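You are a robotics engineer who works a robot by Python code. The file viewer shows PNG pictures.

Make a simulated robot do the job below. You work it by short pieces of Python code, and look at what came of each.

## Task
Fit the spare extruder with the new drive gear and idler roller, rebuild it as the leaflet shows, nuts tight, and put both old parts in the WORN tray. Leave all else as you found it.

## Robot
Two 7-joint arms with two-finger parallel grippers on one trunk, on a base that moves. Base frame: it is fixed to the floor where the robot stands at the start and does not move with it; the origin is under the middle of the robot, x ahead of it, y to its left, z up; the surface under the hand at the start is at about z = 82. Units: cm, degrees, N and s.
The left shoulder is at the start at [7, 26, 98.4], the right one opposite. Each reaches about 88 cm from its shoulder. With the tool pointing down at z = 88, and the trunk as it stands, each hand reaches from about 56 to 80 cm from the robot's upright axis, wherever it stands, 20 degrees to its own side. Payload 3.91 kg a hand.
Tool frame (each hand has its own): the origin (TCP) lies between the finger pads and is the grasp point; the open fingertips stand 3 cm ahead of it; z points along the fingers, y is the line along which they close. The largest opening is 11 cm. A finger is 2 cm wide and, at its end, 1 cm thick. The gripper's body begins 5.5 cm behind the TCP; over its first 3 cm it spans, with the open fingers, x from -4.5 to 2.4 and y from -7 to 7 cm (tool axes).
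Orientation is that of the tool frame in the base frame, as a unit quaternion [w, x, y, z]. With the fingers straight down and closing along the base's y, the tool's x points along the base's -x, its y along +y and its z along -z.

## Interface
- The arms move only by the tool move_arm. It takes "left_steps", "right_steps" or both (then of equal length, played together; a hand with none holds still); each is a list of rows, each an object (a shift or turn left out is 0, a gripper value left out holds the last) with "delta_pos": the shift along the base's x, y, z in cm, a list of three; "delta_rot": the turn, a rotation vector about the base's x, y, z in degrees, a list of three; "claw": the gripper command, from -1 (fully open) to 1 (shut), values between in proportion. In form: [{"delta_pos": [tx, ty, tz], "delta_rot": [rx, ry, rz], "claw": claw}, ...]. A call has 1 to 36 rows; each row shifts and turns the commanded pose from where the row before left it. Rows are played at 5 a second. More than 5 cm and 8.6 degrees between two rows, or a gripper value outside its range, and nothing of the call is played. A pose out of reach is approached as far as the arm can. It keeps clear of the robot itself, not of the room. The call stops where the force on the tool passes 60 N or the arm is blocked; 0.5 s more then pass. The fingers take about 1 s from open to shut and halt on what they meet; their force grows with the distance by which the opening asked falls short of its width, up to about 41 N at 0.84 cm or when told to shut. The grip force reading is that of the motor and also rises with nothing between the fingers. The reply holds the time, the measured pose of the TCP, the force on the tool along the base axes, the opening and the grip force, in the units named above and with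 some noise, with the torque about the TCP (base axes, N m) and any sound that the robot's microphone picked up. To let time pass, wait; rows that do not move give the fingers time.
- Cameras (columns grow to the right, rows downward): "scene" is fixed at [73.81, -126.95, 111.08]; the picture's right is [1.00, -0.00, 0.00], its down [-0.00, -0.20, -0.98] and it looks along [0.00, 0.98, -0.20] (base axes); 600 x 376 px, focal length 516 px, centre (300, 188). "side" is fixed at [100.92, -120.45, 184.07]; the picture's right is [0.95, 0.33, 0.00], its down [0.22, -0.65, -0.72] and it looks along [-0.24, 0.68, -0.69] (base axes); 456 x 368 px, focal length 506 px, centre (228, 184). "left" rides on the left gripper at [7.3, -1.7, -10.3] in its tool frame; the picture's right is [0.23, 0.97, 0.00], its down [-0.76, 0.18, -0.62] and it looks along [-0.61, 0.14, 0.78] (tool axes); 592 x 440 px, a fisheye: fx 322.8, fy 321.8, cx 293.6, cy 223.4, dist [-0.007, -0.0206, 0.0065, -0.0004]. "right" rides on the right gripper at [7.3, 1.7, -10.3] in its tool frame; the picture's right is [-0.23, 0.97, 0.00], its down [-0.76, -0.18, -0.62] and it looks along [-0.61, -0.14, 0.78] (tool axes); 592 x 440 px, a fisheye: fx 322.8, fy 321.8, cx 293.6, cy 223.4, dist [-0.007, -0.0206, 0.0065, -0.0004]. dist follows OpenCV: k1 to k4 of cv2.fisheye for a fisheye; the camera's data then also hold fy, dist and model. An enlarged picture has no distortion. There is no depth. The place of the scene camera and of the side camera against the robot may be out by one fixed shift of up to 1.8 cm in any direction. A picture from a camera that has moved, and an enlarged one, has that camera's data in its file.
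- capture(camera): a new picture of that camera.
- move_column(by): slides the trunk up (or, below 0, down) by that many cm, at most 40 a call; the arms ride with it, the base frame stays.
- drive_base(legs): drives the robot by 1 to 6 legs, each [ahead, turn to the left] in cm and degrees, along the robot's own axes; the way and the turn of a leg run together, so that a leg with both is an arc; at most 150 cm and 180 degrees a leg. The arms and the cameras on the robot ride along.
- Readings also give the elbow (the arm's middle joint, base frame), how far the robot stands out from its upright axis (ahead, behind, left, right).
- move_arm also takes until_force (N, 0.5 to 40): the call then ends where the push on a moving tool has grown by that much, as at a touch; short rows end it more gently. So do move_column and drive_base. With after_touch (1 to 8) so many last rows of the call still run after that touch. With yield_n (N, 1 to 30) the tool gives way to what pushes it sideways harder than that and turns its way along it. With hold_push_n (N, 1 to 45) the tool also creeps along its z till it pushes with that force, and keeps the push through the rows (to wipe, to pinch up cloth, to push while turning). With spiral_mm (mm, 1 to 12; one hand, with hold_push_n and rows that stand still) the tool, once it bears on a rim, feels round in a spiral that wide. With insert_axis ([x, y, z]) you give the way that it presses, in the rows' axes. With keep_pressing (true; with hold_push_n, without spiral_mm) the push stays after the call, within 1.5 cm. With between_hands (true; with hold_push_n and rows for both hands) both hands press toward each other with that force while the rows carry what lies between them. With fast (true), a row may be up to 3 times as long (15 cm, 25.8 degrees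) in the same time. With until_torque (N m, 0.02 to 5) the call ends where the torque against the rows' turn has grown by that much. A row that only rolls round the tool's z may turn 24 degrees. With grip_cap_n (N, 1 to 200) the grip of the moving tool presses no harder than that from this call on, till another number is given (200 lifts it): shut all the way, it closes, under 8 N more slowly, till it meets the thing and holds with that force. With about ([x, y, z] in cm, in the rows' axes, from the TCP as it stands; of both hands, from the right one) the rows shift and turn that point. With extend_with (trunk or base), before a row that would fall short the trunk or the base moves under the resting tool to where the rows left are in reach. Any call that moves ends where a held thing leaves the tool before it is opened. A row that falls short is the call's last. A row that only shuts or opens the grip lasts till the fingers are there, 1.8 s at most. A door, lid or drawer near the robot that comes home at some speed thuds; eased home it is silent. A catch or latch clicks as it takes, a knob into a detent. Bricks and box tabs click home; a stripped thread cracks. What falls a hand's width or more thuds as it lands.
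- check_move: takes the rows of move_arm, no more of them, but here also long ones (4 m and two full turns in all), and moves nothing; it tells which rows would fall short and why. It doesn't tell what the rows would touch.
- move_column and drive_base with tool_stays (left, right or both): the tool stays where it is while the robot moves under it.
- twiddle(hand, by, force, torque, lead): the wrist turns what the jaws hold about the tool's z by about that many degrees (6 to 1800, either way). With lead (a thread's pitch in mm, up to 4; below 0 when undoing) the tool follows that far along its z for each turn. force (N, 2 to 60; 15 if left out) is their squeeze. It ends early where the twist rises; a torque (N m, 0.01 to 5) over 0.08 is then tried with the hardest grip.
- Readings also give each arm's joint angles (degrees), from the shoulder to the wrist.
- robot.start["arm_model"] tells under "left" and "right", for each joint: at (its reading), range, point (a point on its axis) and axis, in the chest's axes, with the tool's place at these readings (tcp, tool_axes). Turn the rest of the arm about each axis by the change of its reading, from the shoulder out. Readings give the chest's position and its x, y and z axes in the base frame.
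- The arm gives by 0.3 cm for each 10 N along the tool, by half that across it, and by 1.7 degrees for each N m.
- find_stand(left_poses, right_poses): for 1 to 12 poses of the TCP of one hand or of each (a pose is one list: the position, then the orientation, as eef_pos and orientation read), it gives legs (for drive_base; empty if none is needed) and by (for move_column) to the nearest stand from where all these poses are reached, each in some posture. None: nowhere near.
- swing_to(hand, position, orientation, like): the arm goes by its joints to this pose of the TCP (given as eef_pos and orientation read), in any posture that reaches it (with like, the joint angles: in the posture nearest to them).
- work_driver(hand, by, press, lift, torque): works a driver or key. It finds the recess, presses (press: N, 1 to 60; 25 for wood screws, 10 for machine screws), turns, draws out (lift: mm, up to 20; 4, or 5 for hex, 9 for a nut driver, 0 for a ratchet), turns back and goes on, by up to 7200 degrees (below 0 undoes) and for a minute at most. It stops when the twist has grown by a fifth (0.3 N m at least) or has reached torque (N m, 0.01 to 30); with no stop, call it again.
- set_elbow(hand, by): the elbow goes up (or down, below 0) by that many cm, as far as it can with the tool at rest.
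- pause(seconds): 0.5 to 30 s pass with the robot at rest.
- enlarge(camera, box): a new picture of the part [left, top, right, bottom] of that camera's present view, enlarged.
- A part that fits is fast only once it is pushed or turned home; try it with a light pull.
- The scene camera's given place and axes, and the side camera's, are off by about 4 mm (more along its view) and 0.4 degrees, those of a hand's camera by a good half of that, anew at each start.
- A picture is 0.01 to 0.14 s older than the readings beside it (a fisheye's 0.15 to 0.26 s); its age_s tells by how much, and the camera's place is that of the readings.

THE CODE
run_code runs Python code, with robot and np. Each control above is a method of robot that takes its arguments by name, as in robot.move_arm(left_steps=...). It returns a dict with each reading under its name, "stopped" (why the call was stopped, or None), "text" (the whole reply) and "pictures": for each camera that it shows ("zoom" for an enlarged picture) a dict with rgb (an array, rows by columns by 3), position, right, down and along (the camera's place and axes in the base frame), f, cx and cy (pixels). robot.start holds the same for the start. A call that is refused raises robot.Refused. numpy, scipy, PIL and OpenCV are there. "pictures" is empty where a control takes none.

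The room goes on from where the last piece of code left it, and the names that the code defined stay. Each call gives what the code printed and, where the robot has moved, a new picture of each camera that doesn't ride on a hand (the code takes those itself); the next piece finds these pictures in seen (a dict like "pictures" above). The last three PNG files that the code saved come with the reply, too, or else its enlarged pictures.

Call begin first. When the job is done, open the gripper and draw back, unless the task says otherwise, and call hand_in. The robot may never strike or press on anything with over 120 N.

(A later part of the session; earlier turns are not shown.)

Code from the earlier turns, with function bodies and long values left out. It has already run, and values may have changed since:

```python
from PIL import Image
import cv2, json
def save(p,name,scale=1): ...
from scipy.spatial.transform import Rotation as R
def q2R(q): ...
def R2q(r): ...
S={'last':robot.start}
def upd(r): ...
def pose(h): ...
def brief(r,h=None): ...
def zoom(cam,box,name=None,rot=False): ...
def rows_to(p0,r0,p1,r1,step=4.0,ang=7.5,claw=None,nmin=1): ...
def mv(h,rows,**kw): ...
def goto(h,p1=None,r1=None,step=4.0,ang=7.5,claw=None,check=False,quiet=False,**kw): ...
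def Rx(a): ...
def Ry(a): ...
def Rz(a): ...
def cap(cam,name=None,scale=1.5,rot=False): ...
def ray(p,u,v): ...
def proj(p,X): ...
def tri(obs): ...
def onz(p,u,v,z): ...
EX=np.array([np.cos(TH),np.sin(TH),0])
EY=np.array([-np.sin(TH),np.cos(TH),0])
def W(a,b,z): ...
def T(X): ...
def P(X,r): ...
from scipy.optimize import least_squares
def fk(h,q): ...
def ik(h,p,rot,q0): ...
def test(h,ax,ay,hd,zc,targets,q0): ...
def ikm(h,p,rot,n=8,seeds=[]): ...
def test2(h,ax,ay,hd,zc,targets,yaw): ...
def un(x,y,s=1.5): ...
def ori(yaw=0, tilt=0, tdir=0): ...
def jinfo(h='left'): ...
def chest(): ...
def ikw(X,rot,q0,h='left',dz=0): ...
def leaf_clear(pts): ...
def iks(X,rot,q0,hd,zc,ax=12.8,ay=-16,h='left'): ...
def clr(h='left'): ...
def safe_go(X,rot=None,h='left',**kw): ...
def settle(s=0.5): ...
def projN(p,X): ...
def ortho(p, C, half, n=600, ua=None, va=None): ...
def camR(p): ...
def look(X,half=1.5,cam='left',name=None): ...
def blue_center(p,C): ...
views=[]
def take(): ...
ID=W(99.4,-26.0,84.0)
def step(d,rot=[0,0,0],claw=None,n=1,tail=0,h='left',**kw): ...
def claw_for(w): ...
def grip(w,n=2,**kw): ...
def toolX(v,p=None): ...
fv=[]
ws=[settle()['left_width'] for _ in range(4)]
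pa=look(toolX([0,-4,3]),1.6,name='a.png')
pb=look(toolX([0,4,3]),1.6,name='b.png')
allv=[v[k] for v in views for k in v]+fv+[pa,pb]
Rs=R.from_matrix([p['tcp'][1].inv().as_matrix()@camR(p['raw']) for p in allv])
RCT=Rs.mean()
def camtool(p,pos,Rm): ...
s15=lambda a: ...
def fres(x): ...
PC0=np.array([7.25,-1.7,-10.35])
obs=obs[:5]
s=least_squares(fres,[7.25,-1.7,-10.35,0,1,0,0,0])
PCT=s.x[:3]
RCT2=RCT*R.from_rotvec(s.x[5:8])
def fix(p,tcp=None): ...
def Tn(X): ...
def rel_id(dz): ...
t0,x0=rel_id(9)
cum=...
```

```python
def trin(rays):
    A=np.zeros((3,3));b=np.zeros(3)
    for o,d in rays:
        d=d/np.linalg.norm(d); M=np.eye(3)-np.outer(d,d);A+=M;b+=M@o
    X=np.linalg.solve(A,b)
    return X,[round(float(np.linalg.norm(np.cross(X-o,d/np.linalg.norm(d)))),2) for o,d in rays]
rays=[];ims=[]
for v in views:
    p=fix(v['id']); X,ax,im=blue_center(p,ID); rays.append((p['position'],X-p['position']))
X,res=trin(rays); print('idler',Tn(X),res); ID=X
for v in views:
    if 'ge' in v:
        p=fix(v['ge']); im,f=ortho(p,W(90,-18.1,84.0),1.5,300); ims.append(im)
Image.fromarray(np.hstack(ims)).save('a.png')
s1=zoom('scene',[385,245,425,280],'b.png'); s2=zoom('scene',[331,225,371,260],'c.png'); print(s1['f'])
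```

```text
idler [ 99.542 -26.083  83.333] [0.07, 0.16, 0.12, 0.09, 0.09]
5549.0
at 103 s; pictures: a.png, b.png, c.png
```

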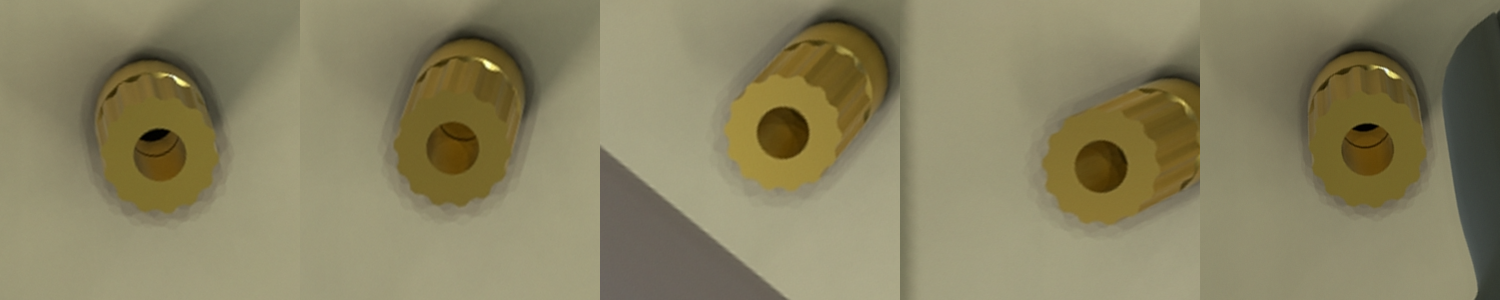

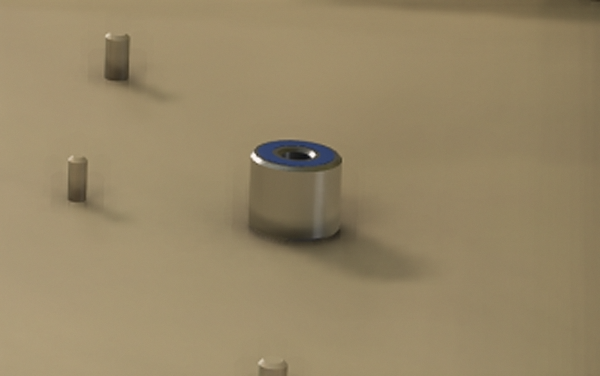

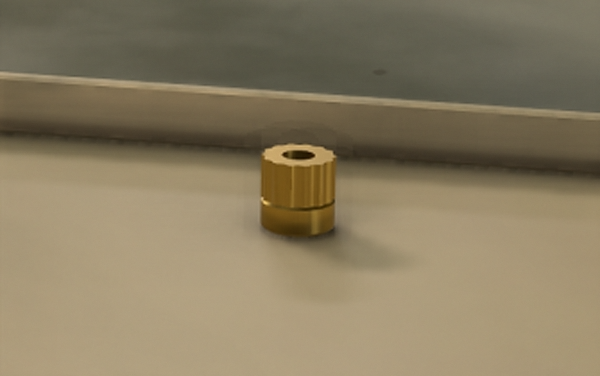

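```python
rays=[]
for v,(a,b) in zip(views,[(160,154),(153,148),(183,133),(201,166),(167,149)]):
    p=fix(v['ge']); im,f=ortho(p,W(90,-18.1,84.0),1.5,300); rays.append((p['position'],f(a,b)-p['position']))
X,res=trin(rays); print('gear',Tn(X),res); GE=X
grip(1.0)
safe_go(W(88,-24,92),ori(0))
safe_go(W(88,-24,87),ori(0))
r=step([0,0,-3],n=15,until_force=3); brief(r,'left')
r=settle(); brief(r,'left')
```

```text
gear [ 89.763 -18.204  83.44 ] [0.05, 0.16, 0.11, 0.11, 0.1]
T [ 87.9  -24.06  91.92] F [0.1, -0.5, -0.1] w 0.94 j [12, 94, -35, 89, -67, 4, -20] elb [76.0, -5.0, 127.0] clr 17.4 cz 126.04 None
T [ 88.05 -24.14  86.9 ] F [-0.1, -0.5, -0.5] w 0.94 j [11, 88, -36, 83, -65, 1, -24] elb [76.0, -6.0, 123.0] clr 14.9 cz 126.05 None
STOP: stopped in row 11 (left hand): the force on the tool changed by as much as was asked; the commanded pose now lies on the row's line, as far along as the tool got
left pos [78.64, -46.54, 85.46] q [0.0, 0.991, -0.132, 0.0] F [0.5, -0.7, -0.4] T [0.0, 0.04, -0.05] w 0.94 gf 0.1 | stop stopped in row 11 (left hand): the force on the tool changed by as much as was asked; the commanded pose now lies on the row's line, as far along as the tool got t 109.4
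left pos [78.63, -46.54, 85.46] q [0.0, 0.991, -0.132, 0.0] F [0.4, 0.3, 0.1] T [0.02, 0.01, 0.0] w 0.94 gf 0.0 | stop None t 109.9
at 110 s; pictures: scene, side
```

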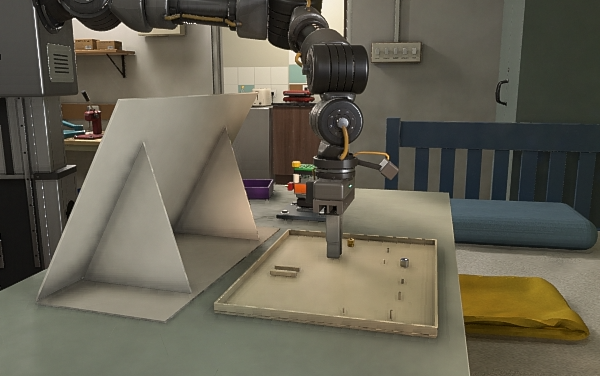

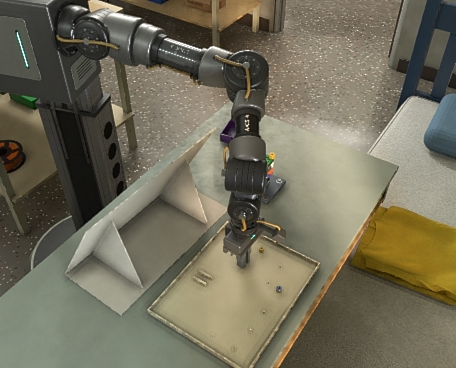

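```python
step([0,0,3],n=2); grip(2.8)
safe_go(W(89.8,-18.2,88.0),ori(0)); settle()
def view(C,half=1.6,name='a.png',n=640,marks=True,zh=None):
    p=look(C,zh or half*1.25)
    im,f=ortho(p,C,half,n); im=im.copy()
    t,rot=p['tcp']; zt=rot.apply([0,0,1]); ax=t+zt*(C[2]-t[2])/zt[2]
    def px(X): return ((X-C)@(-EY)*n/2/half+(n-1)/2,(X-C)@(-EX)*n/2/half+(n-1)/2)
    if marks:
        a,b=px(ax); cv2.drawMarker(im,(int(round(a)),int(round(b))),(255,0,0),cv2.MARKER_CROSS,24,1)
    if name: Image.fromarray(im).save(name)
    p['o']=im; p['of']=f; p['px']=px; p['axis']=ax
    return p
GE[2]=83.55
p=view(GE); print(p['px'](p['axis']),Tn(p['axis']))
```

```text
T [ 89.84 -18.3   88.02] F [0.0, 0.0, -0.2] w 2.84 j [5, 98, -46, 84, -49, 11, -23] elb [76.0, -5.0, 129.0] clr 17.4 cz 126.03 None
(np.float64(347.5646368752783), np.float64(305.4885982371254)) [ 89.833 -18.344  83.55 ]
at 113 s; pictures: scene, side, a.png
```

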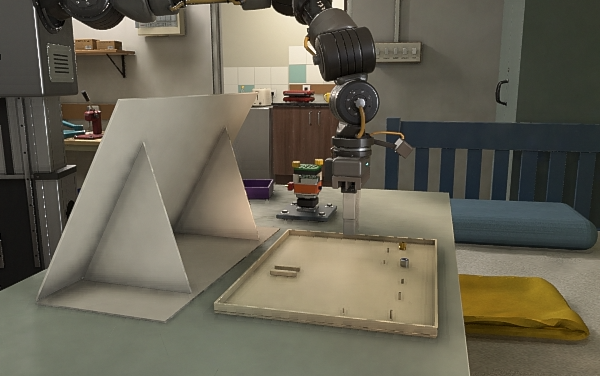

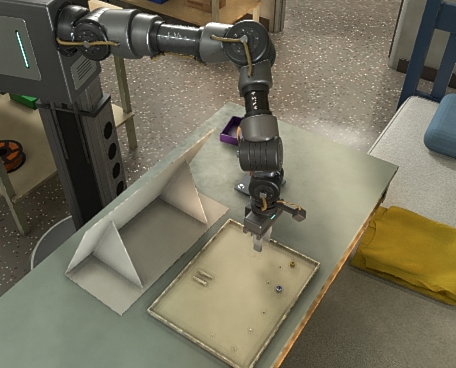

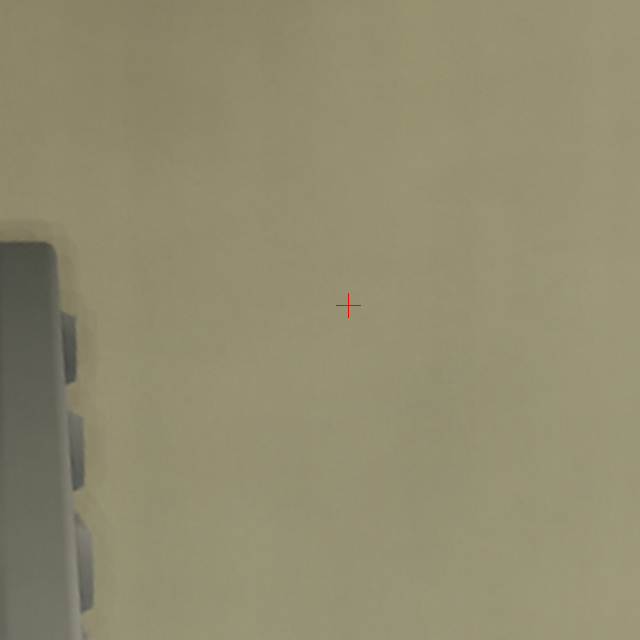

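```python
print(S['last']['text'])
pl=cap('left','a.png',1.5)
sc=seen['scene']; sd=seen['side']
print(T(tri([(sc,402,244),(sd,293,264)])[0]), T(tri([(sc,404,259),(sd,279,288)])[0]))
zoom('scene',[380,230,430,275],'b.png')
zoom('scene',[270,140,345,230],'c.png')
```

```text
time_s: 113.2
left_eef_pos: [81.81, -41.39, 87.99]
left_orientation: [0.001, 0.991, -0.132, 0.0]
left_ft_force: [0.6, 0.1, 0.0]
left_mean force: [0.11, 0.07, -0.18]
left_wrist_torque: [-0.01, 0.01, -0.04]
left_width: 2.84
left_gripper_force: 0.1
left_joint angles: [5.1, 97.4, -46.2, 84.6, -49.6, 10.9, -22.6]
left_elbow: [72.36, -24.63, 129.0]
right_eef_pos: [-37.86, -58.8, 130.61]
right_orientation: [-0.052, -0.657, 0.749, -0.066]
right_ft_force: [0.0, 0.3, 0.3]
right_mean force: [-0.14, 0.46, 0.52]
right_wrist_torque: [0.01, 0.0, -0.05]
right_width: 11.02
right_gripper_force: 0.1
right_joint angles: [4.0, 139.4, 8.9, 113.1, -65.8, 44.2, -40.3]
right_elbow: [-41.68, -28.9, 155.38]
trunk travel left (down, up): [-77.0, 17.0]
robot x, y, heading: [8.03, -18.75, -87.5]
stands out: [45.6, 28.4, 82.7, 58.3]
chest position: [8.06, -18.85, 126.03]
chest axes: [[0.0444, -0.999, -0.0003], [0.999, 0.0444, -0.0001], [0.0001, -0.0002, 1.0]]
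[ 99.25 -17.18  83.85] [100.1  -25.43  84.1 ]
at 113 s; pictures: a.png, b.png, c.png
```

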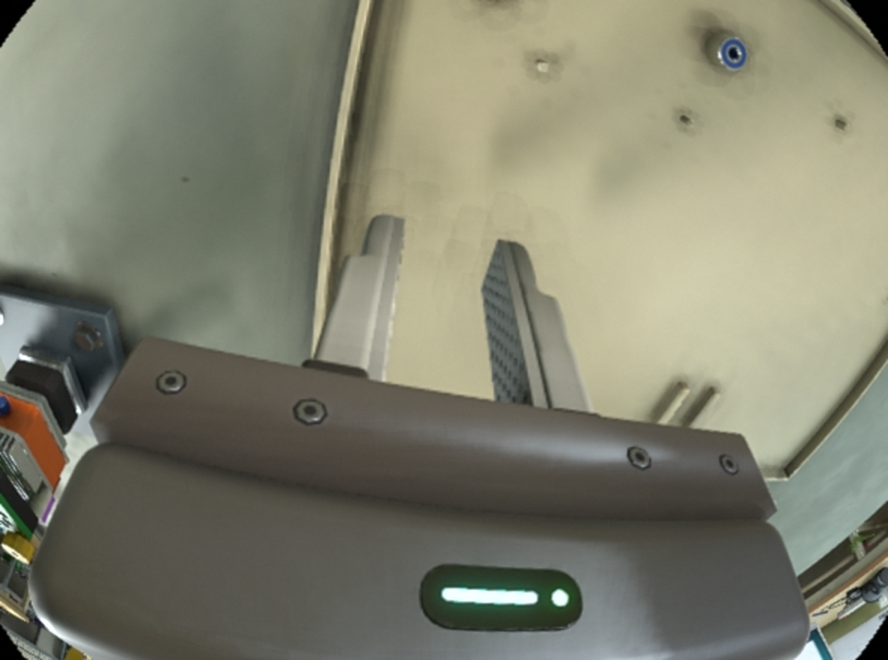

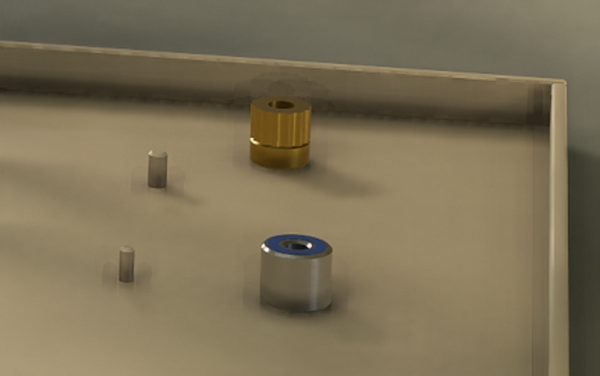

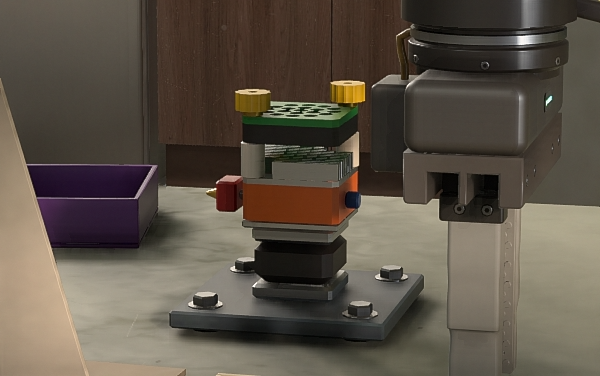

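```python
GE=W(98.7,-17.7,83.55)
OT=ori(0,12,0); ZT=OT.apply([0,0,1])
safe_go(W(90,-18,91),ori(0))
safe_go(GE+[0,0,2.2]-3*ZT,OT); settle()
p=view(GE,3.2); print(p['px'](p['axis']),Tn(p['axis']))
```

```text
T [ 89.9  -18.04  91.27] F [-0.4, -0.5, 0.4] w 2.84 j [6, 102, -48, 87, -49, 14, -21] elb [76.0, -5.0, 132.0] clr 19.2 cz 126.06 None
T [ 98.16 -17.61  88.74] F [-0.1, -0.8, -0.2] w 2.84 j [4, 94, -40, 71, -50, 4, -33] elb [76.0, -5.0, 126.0] clr 17.8 cz 126.07 None
(np.float64(307.9533986177575), np.float64(263.55423534461937)) [ 99.259 -17.585  83.55 ]
at 116 s; pictures: scene, side, a.png
```

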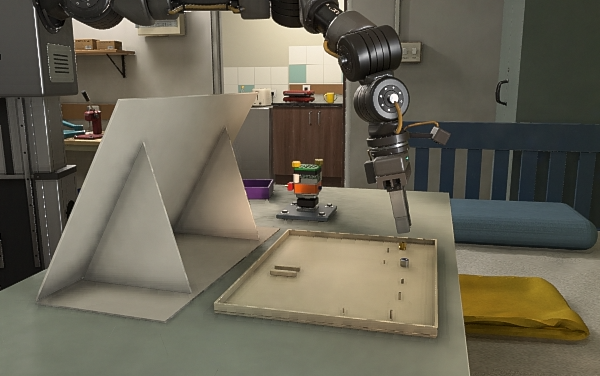

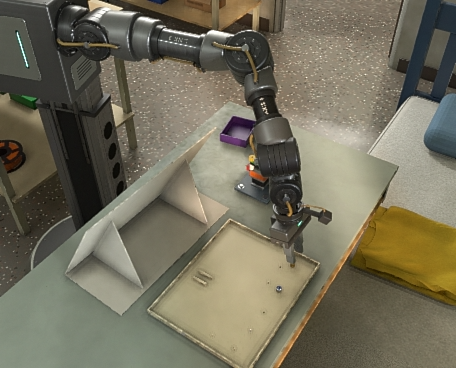

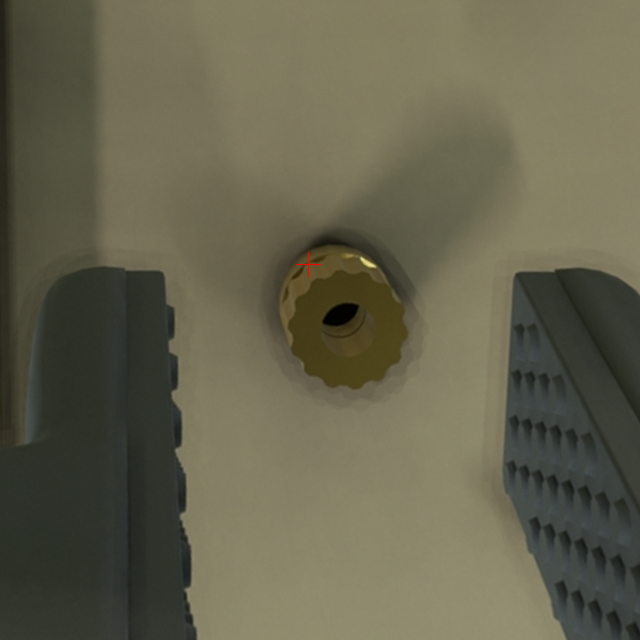

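```python
GE=p['of'](348,329); print(Tn(GE))
grip(2.3)
tip=GE.copy(); tip[2]=82.78; tip+=0.05*EX
t,rot=pose('left'); tgt=tip-3*ZT
d=tgt-t; step([d[0],d[1],-0.8])
settle(); t,rot=pose('left'); d=tgt-t
r=step(d,n=6,until_force=4); r=settle(); brief(r,'left'); print(Tn(tgt),Tn(r['left_eef_pos']))
p=view(GE,2.0)
```

```text
[ 98.605 -17.985  83.55 ]
left pos [89.82, -43.25, 85.61] q [0.01, 0.985, -0.135, 0.106] F [1.8, -0.2, 3.7] T [-0.05, 0.02, 0.01] w 2.31 gf 0.0 | stop None t 119.8
[ 98.031 -17.985  85.714] [ 98.049 -18.016  85.61 ]
at 120 s; pictures: scene, side, a.png
```

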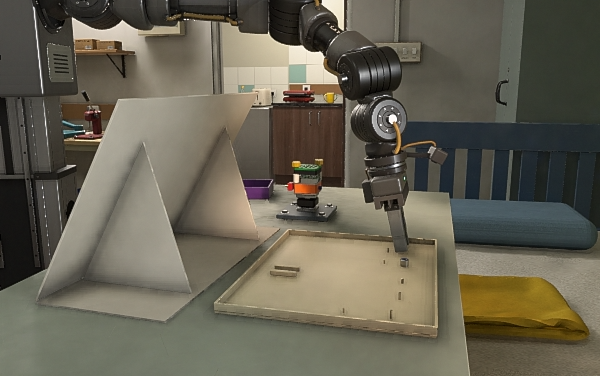

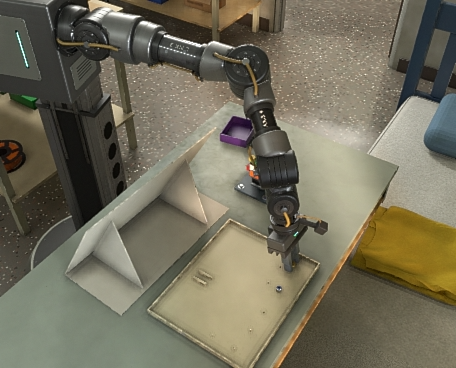

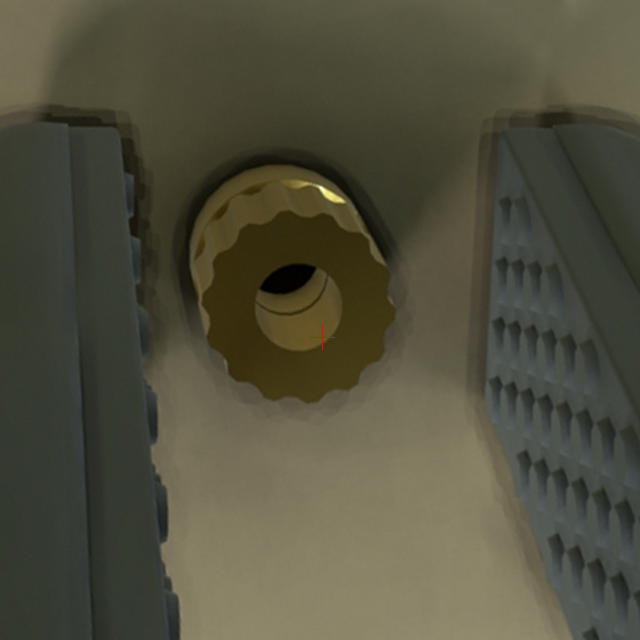

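```python
step(W(0.05,0.1,0.28)); r=settle(); brief(r,'left')
r=mv('left',[{'claw':1.0},{},{}],grip_cap_n=15); r=settle(); brief(r,'left'); zg=r['left_eef_pos'][2]
r=step([0,0,5],n=4); r=settle(); brief(r,'left')
p=look(toolX([0,0,2.3]),2.0,name='a.png')
zoom('scene',[375,190,425,240],'b.png')
```

```text
left pos [89.93, -43.12, 85.66] q [0.011, 0.985, -0.136, 0.104] F [-0.6, -1.1, -0.1] T [0.01, 0.0, -0.04] w 2.34 gf 0.0 | stop None t 120.9
left pos [89.93, -43.16, 85.63] q [0.011, 0.985, -0.136, 0.104] F [0.2, -0.3, 1.1] T [-0.01, 0.02, 0.0] w 1.09 gf 16.0 | stop None t 123.2
left pos [89.79, -43.13, 90.73] q [0.011, 0.985, -0.135, 0.104] F [0.0, -0.3, 0.4] T [0.0, -0.03, 0.0] w 1.09 gf 15.6 | stop None t 125.0
at 125 s; pictures: scene, side, a.png, b.png
```

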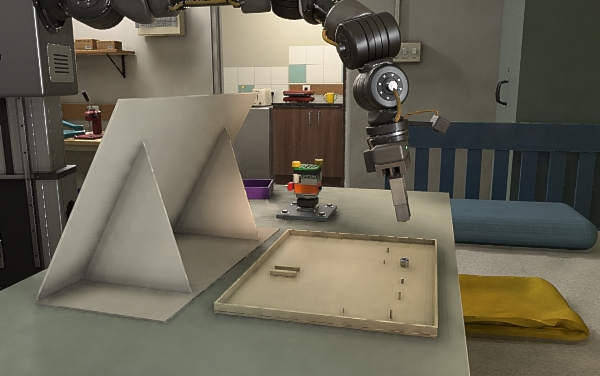

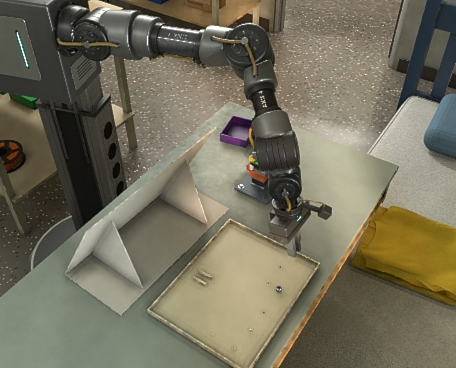

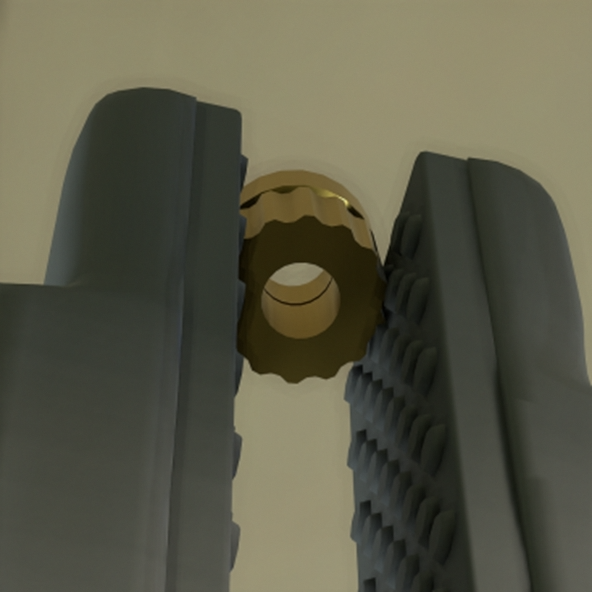

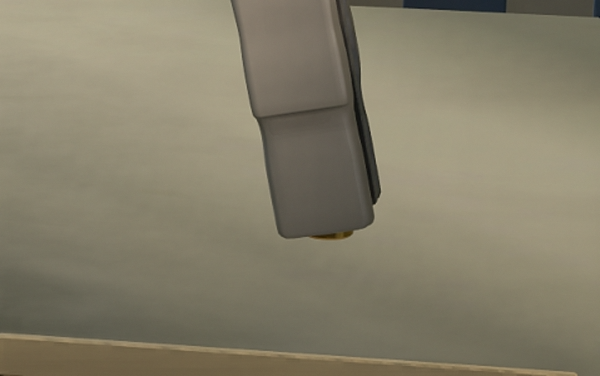

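```python
safe_go(W(93,7,90.7)); safe_go(W(93,7,86.5))
r=step([0,0,-2],n=12,until_force=2.5); r=settle(); brief(r,'left')
```

```text
T [93.13  6.7  90.67] F [-0.2, 0.0, -0.7] w 1.09 j [13, 109, -107, 81, 8, 16, -20] elb [74.0, -0.0, 135.0] clr 21.9 cz 126.09 None
T [92.92  7.07 86.47] F [0.9, 0.4, 0.0] w 1.09 j [14, 103, -112, 77, 11, 14, -19] elb [75.0, -1.0, 131.0] clr 20.0 cz 126.09 None
STOP: stopped in row 9 (left hand): the force on the tool changed by as much as was asked; the commanded pose now lies on the row's line, as far along as the tool got
left pos [91.54, -17.55, 85.27] q [0.01, 0.985, -0.135, 0.103] F [0.5, 0.4, -0.4] T [-0.04, 0.0, 0.0] w 1.09 gf 15.6 | stop None t 130.7
at 131 s; pictures: scene, side
```

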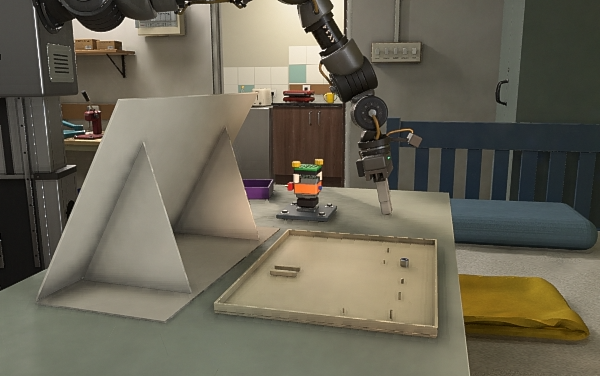

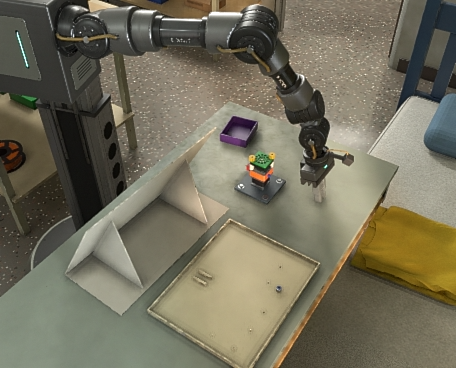

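```python
grip(2.6); step([0,0,3.5],n=4); settle()
GE2=W(93.55,7.05,83.28); p=view(GE2,2.0,'a.png')
safe_go(W(96,0,92)); safe_go(W(98,-22,92))
ID=W(99.55,-26.05,83.62)
safe_go(ID+[0,0,2.2]-3*ZT,OT); settle()
p2=view(ID,3.2,'b.png')
```

```text
T [96.02  0.02 92.  ] F [0.3, -0.1, 0.1] w 2.59 j [8, 110, -89, 81, -7, 17, -21] elb [74.0, -2.0, 136.0] clr 21.0 cz 126.09 None
T [ 98.   -22.16  91.95] F [0.5, -0.5, 1.0] w 2.59 j [3, 88, -16, 69, -70, -7, -39] elb [76.0, -6.0, 124.0] clr 15.3 cz 125.96 None
T [ 98.89 -26.11  88.85] F [-0.6, -1.0, -0.7] w 2.59 j [23, 75, -19, 55, -76, -22, -50] elb [76.0, -10.0, 117.0] clr 9.5 cz 125.96 None
at 137 s; pictures: scene, side, a.png, b.png
```

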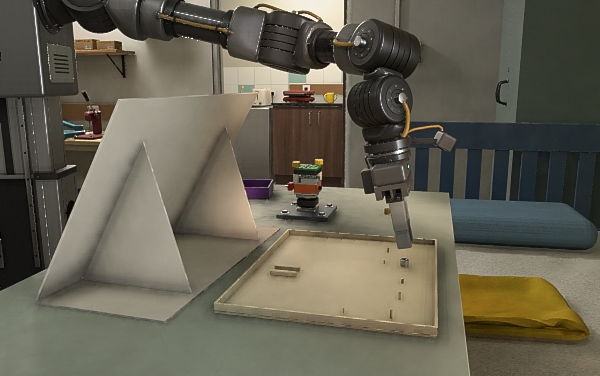

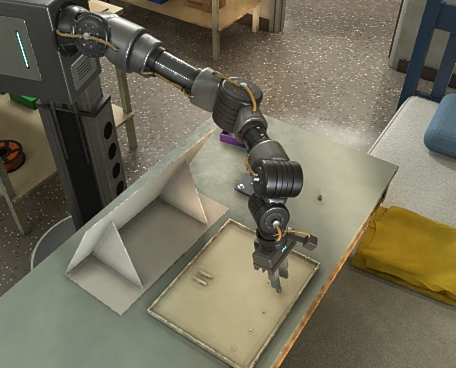

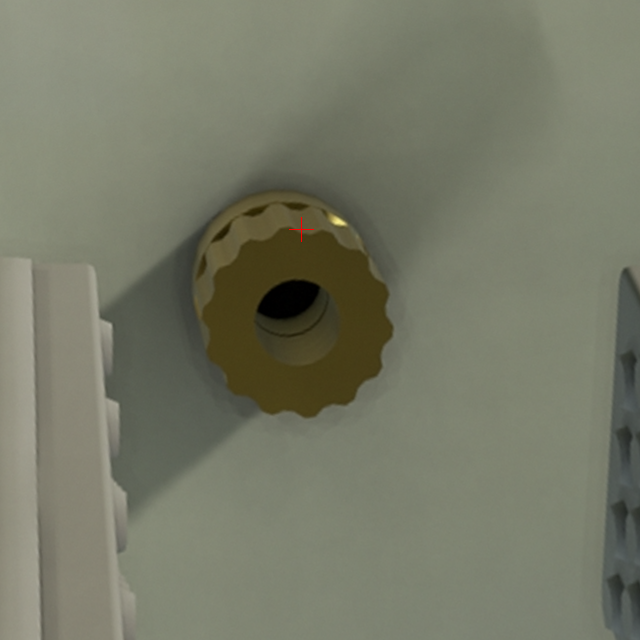

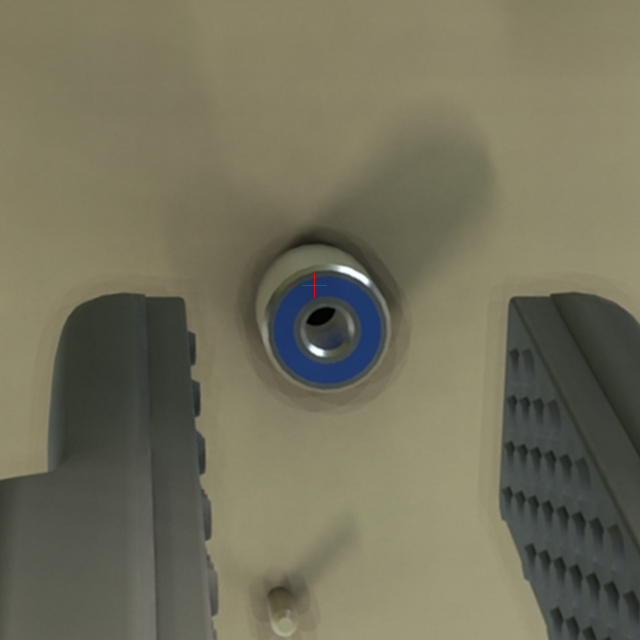

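```python
GE2=p['of'](298,323); print('staged gear',Tn(GE2))
r=upd(robot.set_elbow(hand='left',by=7)); print(r['stopped']); jinfo(); print(clr())
settle(); p2=view(ID,3.2,'b.png'); X,ax,im=blue_center(p2,ID); print(Tn(X),ax); ID=X
```

```text
staged gear [93.528  7.184 83.28 ]
None
  joints [54.4, 81.5, -71.2, 60.7, -65.5, -5.8, -39.0] elbowT [ 76.93 -10.58 121.83] chest z 125.82 TCP T [ 98.9  -26.01  88.9 ]
13.4
[ 99.546 -26.083  83.62 ] (1.0796113077799478, 1.0804024251302082)
at 140 s; pictures: scene, side, b.png
```

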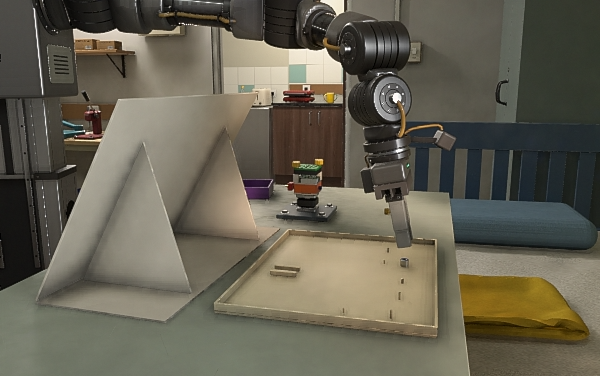

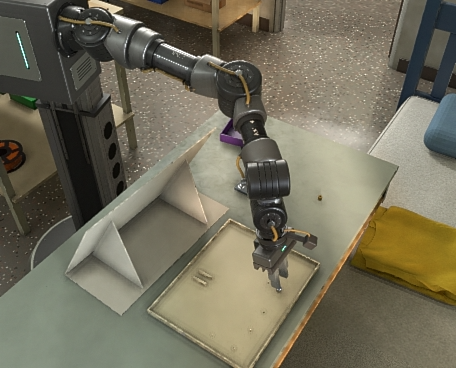

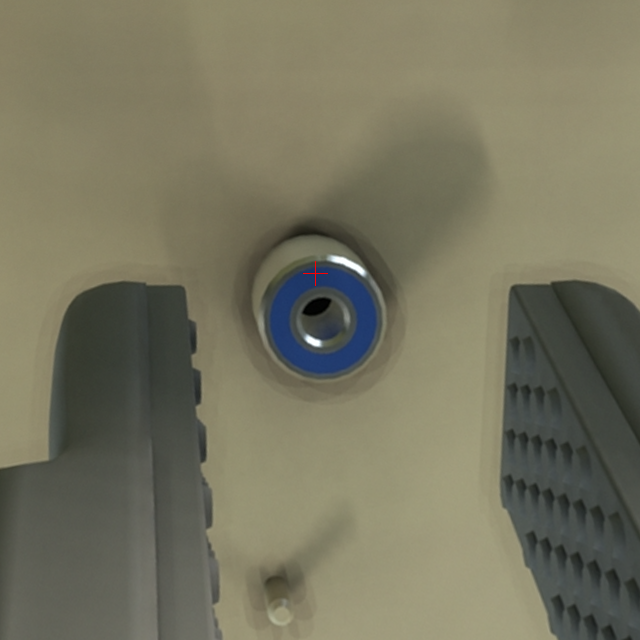

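```python
tip=ID.copy(); tip[2]=82.9; tip+=0.08*EX
tgt=tip-3*ZT; t,rot=pose('left'); d=tgt-t
step([d[0],d[1],-1.3],n=2); settle(); jinfo(); c1=clr(); print(c1)
assert c1>10
t,rot=pose('left'); r=step(tgt-t,n=5,until_force=4); r=settle(); brief(r,'left'); jinfo(); print(clr())
p=view(ID,2.0,'a.png')
r=mv('left',[{'claw':1.0},{},{}],grip_cap_n=15); r=settle(); brief(r,'left'); zg=r['left_eef_pos'][2]
r=step([0,0,5],n=4); r=settle(); brief(r,'left')
p=look(toolX([0,0,2.3]),2.0,name='b.png')
```

```text
joints [53.1, 80.2, -71.7, 58.7, -63.7, -5.1, -39.5] elbowT [ 77.23 -10.91 120.99] chest z 125.82 TCP T [ 99.09 -26.02  87.7 ]
12.8
left pos [88.59, -51.13, 85.7] q [0.014, 0.986, -0.131, 0.104] F [0.4, 0.1, -0.3] T [-0.02, 0.0, -0.01] w 2.59 gf 0.1 | stop None t 143.7
  joints [50.7, 79.0, -72.4, 57.4, -60.7, -4.1, -39.3] elbowT [ 77.18 -11.42 120.5 ] chest z 125.82 TCP T [ 98.94 -25.94  85.7 ]
12.1
left pos [88.64, -51.28, 85.68] q [0.014, 0.986, -0.132, 0.103] F [0.3, 0.3, -0.1] T [-0.03, 0.02, -0.01] w 1.18 gf 14.7 | stop None t 146.2
left pos [88.57, -51.01, 90.72] q [0.014, 0.986, -0.131, 0.103] F [0.6, 0.2, 0.1] T [-0.03, -0.01, 0.02] w 1.18 gf 15.1 | stop None t 148.0
at 148 s; pictures: scene, side, a.png, b.png
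```

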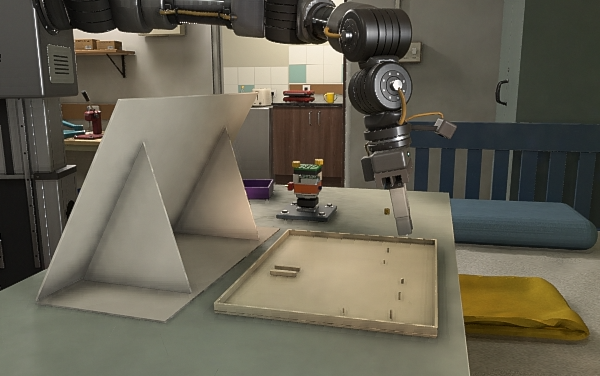

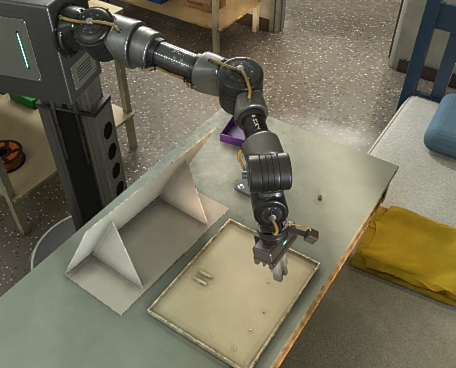

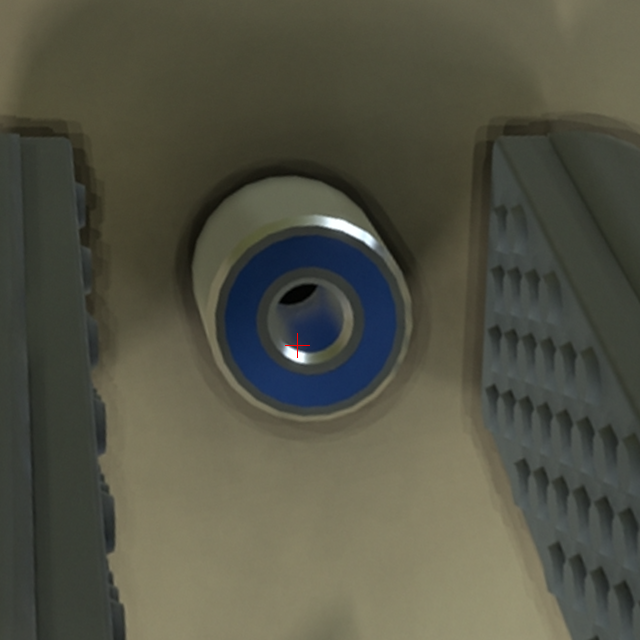

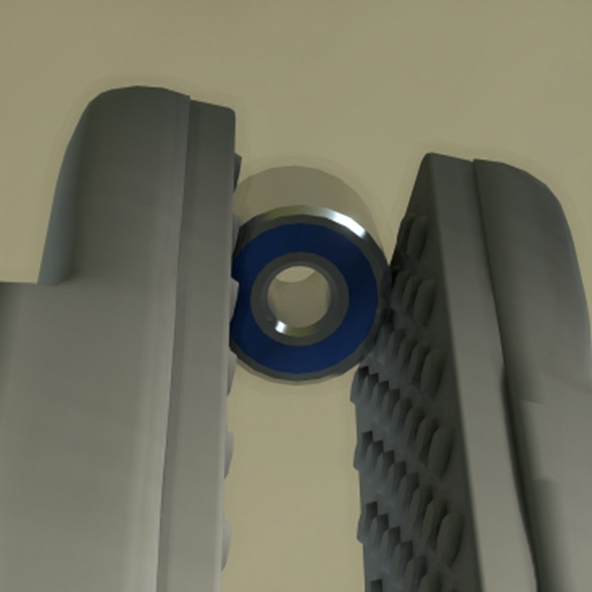

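```python
safe_go(W(96,-20,93)); safe_go(W(93,0.5,91)); safe_go(W(93,0.5,86.5))
r=step([0,0,-2],n=12,until_force=2.5); r=settle(); brief(r,'left')
grip(2.7); step([0,0,3.5],n=4); settle()
ID2=W(93.6,0.5,83.22); p=view(ID2,2.0,'a.png'); ID2,ax,_=blue_center(p,ID2); print(Tn(ID2),ax)
safe_go(W(90,8,104),ori(0))
```

```text
T [ 96.06 -20.02  92.84] F [0.3, 0.9, 0.6] w 1.18 j [50, 95, -71, 79, -63, -4, -31] elb [75.0, -3.0, 127.0] clr 18.1 cz 125.82 None
T [93.01  0.32 91.19] F [0.7, 0.4, -0.1] w 1.18 j [50, 114, -104, 86, -31, 8, -37] elb [71.0, 6.0, 133.0] clr 19.9 cz 125.8 None
T [93.09  0.69 86.44] F [0.0, 0.4, 1.0] w 1.18 j [52, 108, -114, 82, -24, 8, -35] elb [73.0, 4.0, 130.0] clr 18.2 cz 125.8 None
STOP: stopped in row 9 (left hand): the force on the tool changed by as much as was asked; the commanded pose now lies on the row's line, as far along as the tool got
left pos [89.84, -24.01, 85.25] q [0.014, 0.986, -0.131, 0.106] F [-0.5, 0.2, 0.7] T [0.02, 0.0, 0.01] w 1.18 gf 15.0 | stop None t 154.5
[93.491  0.466 83.22 ] (1.0830406697591146, 1.0843018595377605)
T [ 89.87   8.06 104.17] F [0.1, 0.2, -0.3] w 2.67 j [36, 126, -93, 82, -43, 35, -48] elb [67.0, 7.0, 141.0] clr 29.6 cz 125.64 None
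at 159 s; pictures: scene, side, a.png
```

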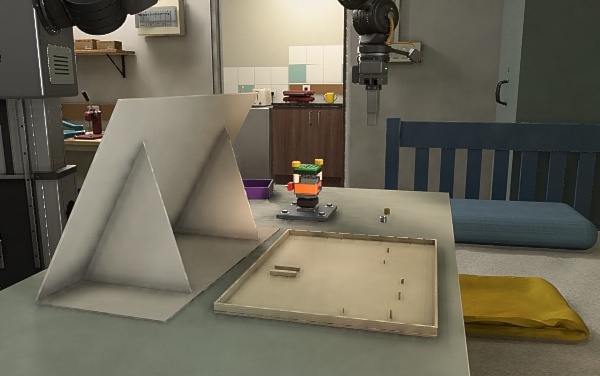

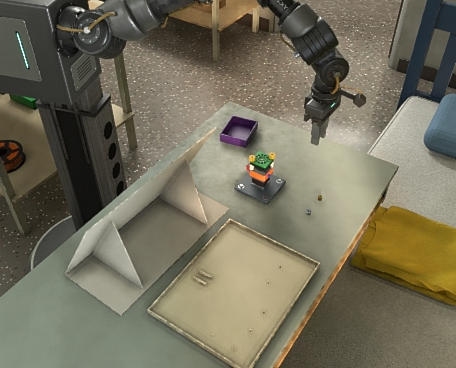

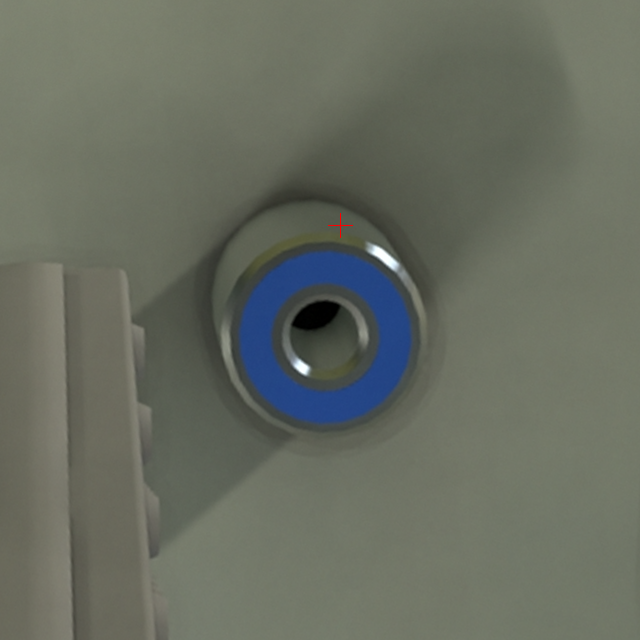

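```python
r=upd(robot.drive_base(legs=[[0,20]],tool_stays='left')); print(r['robot x, y, heading'],r['stopped']); jinfo()
grip(6)
safe_go(W(77.6,2.2,103),ori(0)); settle()
EC=W(77.6,2.2,93.0)
p=view(EC,5,'a.png',n=800)
Image.fromarray(p['rgb'].astype(np.uint8)).save('b.png')
pl=cap('left','c.png',1.5)
```

```text
[7.71, -18.94, -67.3] None
  joints [-2.9, 114.4, -33.3, 82.5, -56.6, 28.6, -43.4] elbowT [ 67.1   13.57 139.95] chest z 125.64 TCP T [ 89.78   8.27 104.1 ]
T [ 77.55   2.19 103.  ] F [0.4, 0.5, 0.0] w 5.99 j [16, 118, -43, 118, -55, 13, -21] elb [63.0, 18.0, 142.0] clr 18.8 cz 125.73 None
at 166 s; pictures: scene, side, a.png, b.png, c.png
```

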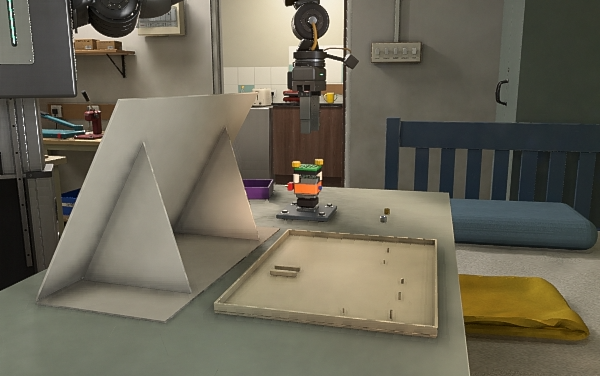

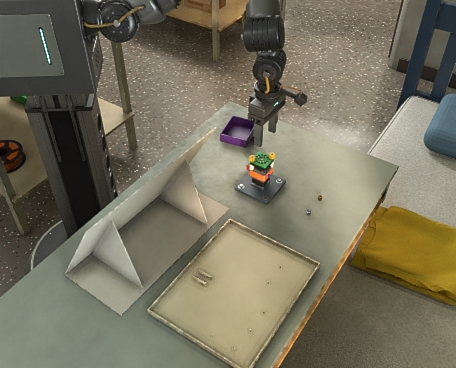

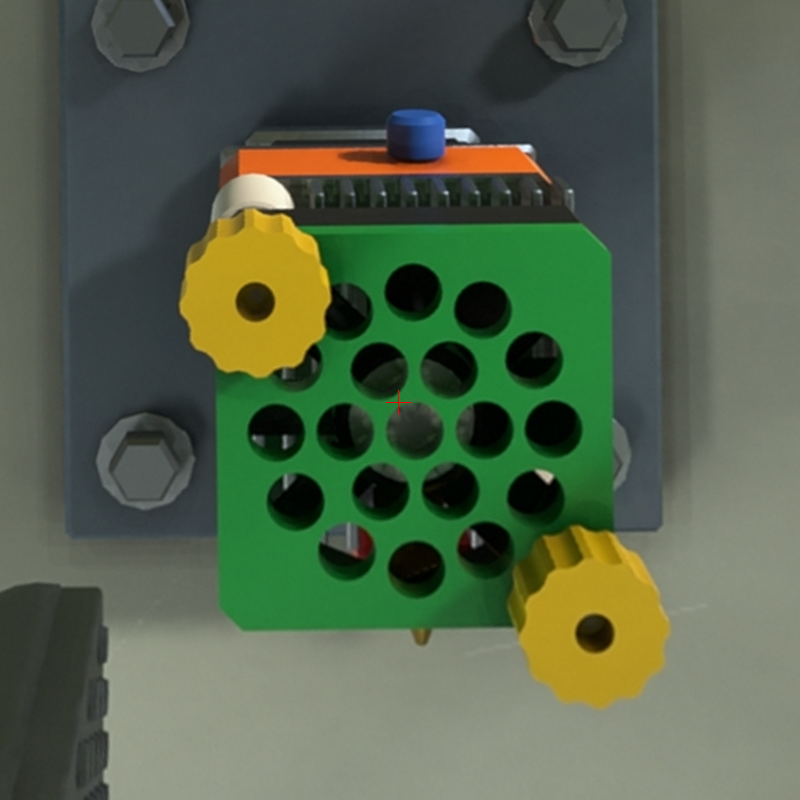

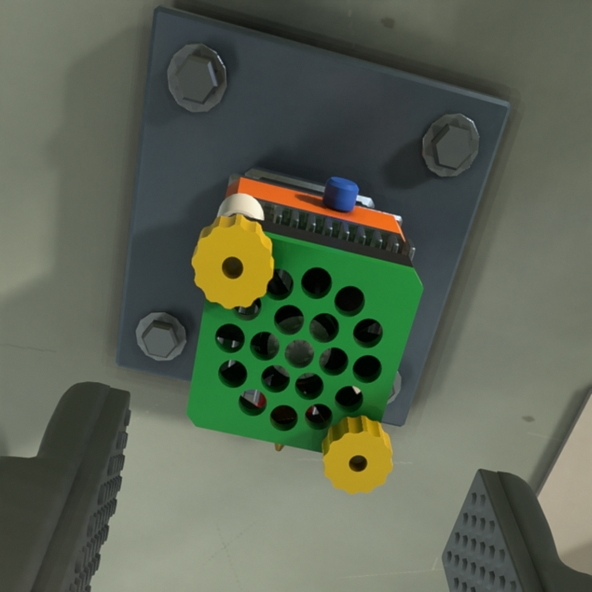

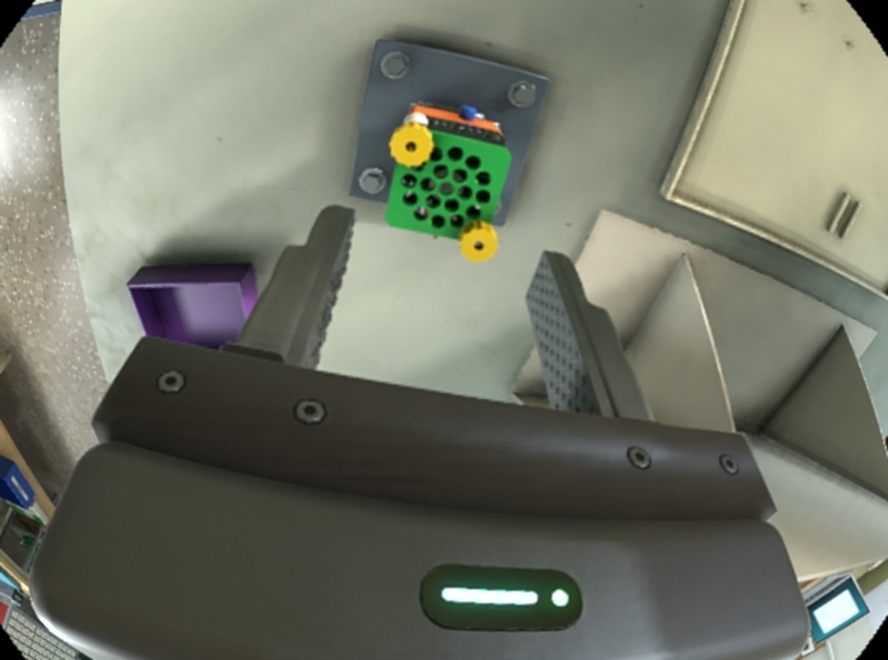

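```python
from scipy.ndimage import gaussian_filter, map_coordinates
def fit_circle(p,C,r0,search=0.3,rtol=0.15,arc=None,ppc=150,sign=0):
    half=r0*(1+rtol)+search+0.15; n=int(2*half*ppc)
    im,f=ortho(p,C,half,n); ppc=n/2/half
    a=gaussian_filter(im.astype(float),(1.2,1.2,0))
    gx=np.gradient(a,axis=1); gy=np.gradient(a,axis=0)
    th=np.radians(np.linspace(0,360,72,endpoint=False) if arc is None else np.linspace(arc[0],arc[1],60))
    cs,sn=np.cos(th),-np.sin(th)
    def score(cx,cy,r,fine=False):
        x=cx[...,None]+r*cs; y=cy[...,None]+r*sn
        if fine:
            g=np.stack([map_coordinates(gx[...,k],[y,x],order=1)*cs+map_coordinates(gy[...,k],[y,x],order=1)*sn for k in range(3)],-1)
        else:
            xi=np.clip(np.round(x).astype(int),0,n-1); yi=np.clip(np.round(y).astype(int),0,n-1)
            g=gx[yi,xi]*cs[:,None]+gy[yi,xi]*sn[:,None]
        m=np.linalg.norm(g,axis=-1) if sign==0 else np.maximum(0,sign*g.sum(-1))
        return np.sqrt(m+1e-6).mean(-1)
    c=(n-1)/2; g1=np.arange(-search*ppc,search*ppc+1,1.5); CX,CY=np.meshgrid(c+g1,c+g1); best=(-1,)
    for r in np.arange(r0*(1-rtol)*ppc,r0*(1+rtol)*ppc+0.1,1.0):
        s=score(CX,CY,r); i=np.unravel_index(s.argmax(),s.shape)
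        if s[i]>best[0]: best=(s[i],CX[i],CY[i],r)
    g2=np.arange(-1.5,1.6,0.3); CX,CY=np.meshgrid(best[1]+g2,best[2]+g2); b2=(-1,)
    for r in best[3]+np.arange(-1,1.1,0.5):
        s=score(CX,CY,r,True); i=np.unravel_index(s.argmax(),s.shape)
        if s[i]>b2[0]: b2=(s[i],CX[i],CY[i],r)
    im=im.copy(); cv2.circle(im,(int(round(b2[1]*16)),int(round(b2[2]*16))),int(b2[3]*16),(255,0,0),1,cv2.LINE_AA,4)
    return f(b2[1],b2[2]),b2[3]/ppc,im
def tile(ims,name,cols=4,size=280):
    ims=[cv2.resize(np.asarray(i).astype(np.uint8),(size,size),interpolation=cv2.INTER_AREA) for i in ims]
    while len(ims)%cols: ims.append(np.zeros_like(ims[0]))
    Image.fromarray(np.vstack([np.hstack(ims[i:i+cols]) for i in range(0,len(ims),cols)])).save(name)
def at_z(p,X,z): o=p['position']; return o+(X-o)*(z-o[2])/(X[2]-o[2])
NB=at_z(p,p['of'](255,302),94.3); NA=at_z(p,p['of'](594,633),94.3); GC=at_z(p,p['of'](415,429),92.7)
print(Tn(NA),Tn(NB),Tn(GC))
ev=[p]
for yaw in [60,120,-60]:
    safe_go(W(77.6,2.2,103),ori(yaw)); settle(); ev.append(look(EC,5.0))
ims=[];EST={}
for nm,C,r0 in [('NA',NA,0.225),('NB',NB,0.225),('GC',GC,0.36)]:
    rays=[]
    for q in ev:
        X,rr,im=fit_circle(q,C,r0,0.35,sign=1); ims.append(im); rays.append((q['position'],X-q['position'])); print(nm,Tn(X),round(rr,3))
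    EST[nm],res=trin(rays); print(nm,Tn(EST[nm]),res)
tile(ims,'a.png')
```

```text
[75.318  0.039 94.3  ] [79.198  4.012 94.3  ] [77.121  1.976 92.7  ]
T [ 77.63   2.39 102.9 ] F [-0.2, -1.1, -0.5] w 5.99 j [20, 116, -44, 117, -60, 12, 38] elb [63.0, 18.0, 140.0] clr 19.0 cz 125.81 None
T [ 77.63   2.12 103.03] F [-0.4, -0.9, 0.7] w 5.99 j [24, 114, -44, 117, -64, 11, 98] elb [63.0, 19.0, 139.0] clr 18.9 cz 125.81 None
T [ 77.6    2.   103.06] F [0.5, 0.1, -0.4] w 5.99 j [11, 120, -42, 117, -52, 14, -80] elb [64.0, 16.0, 143.0] clr 18.8 cz 125.81 None
NA [75.317  0.034 94.3  ] 0.228
NA [75.033  0.369 94.3  ] 0.231
NA [74.956  0.216 94.3  ] 0.191
NA [75.107 -0.038 94.3  ] 0.231
NA [74.973  0.023 93.776] [0.13, 0.11, 0.06, 0.08]
NB [79.203  4.015 94.3  ] 0.231
NB [78.921  4.346 94.3  ] 0.231
NB [78.836  4.186 94.3  ] 0.191
NB [78.995  3.943 94.3  ] 0.231
NB [78.961  4.108 93.768] [0.13, 0.1, 0.06, 0.08]
GC [77.097  1.986 92.7  ] 0.363
GC [76.918  2.2   92.7  ] 0.366
GC [76.916  2.08  92.7  ] 0.366
GC [76.926  2.068 92.7  ] 0.366
GC [76.937  2.058 92.514] [0.13, 0.08, 0.03, 0.08]
at 177 s; pictures: scene, side, a.png
```

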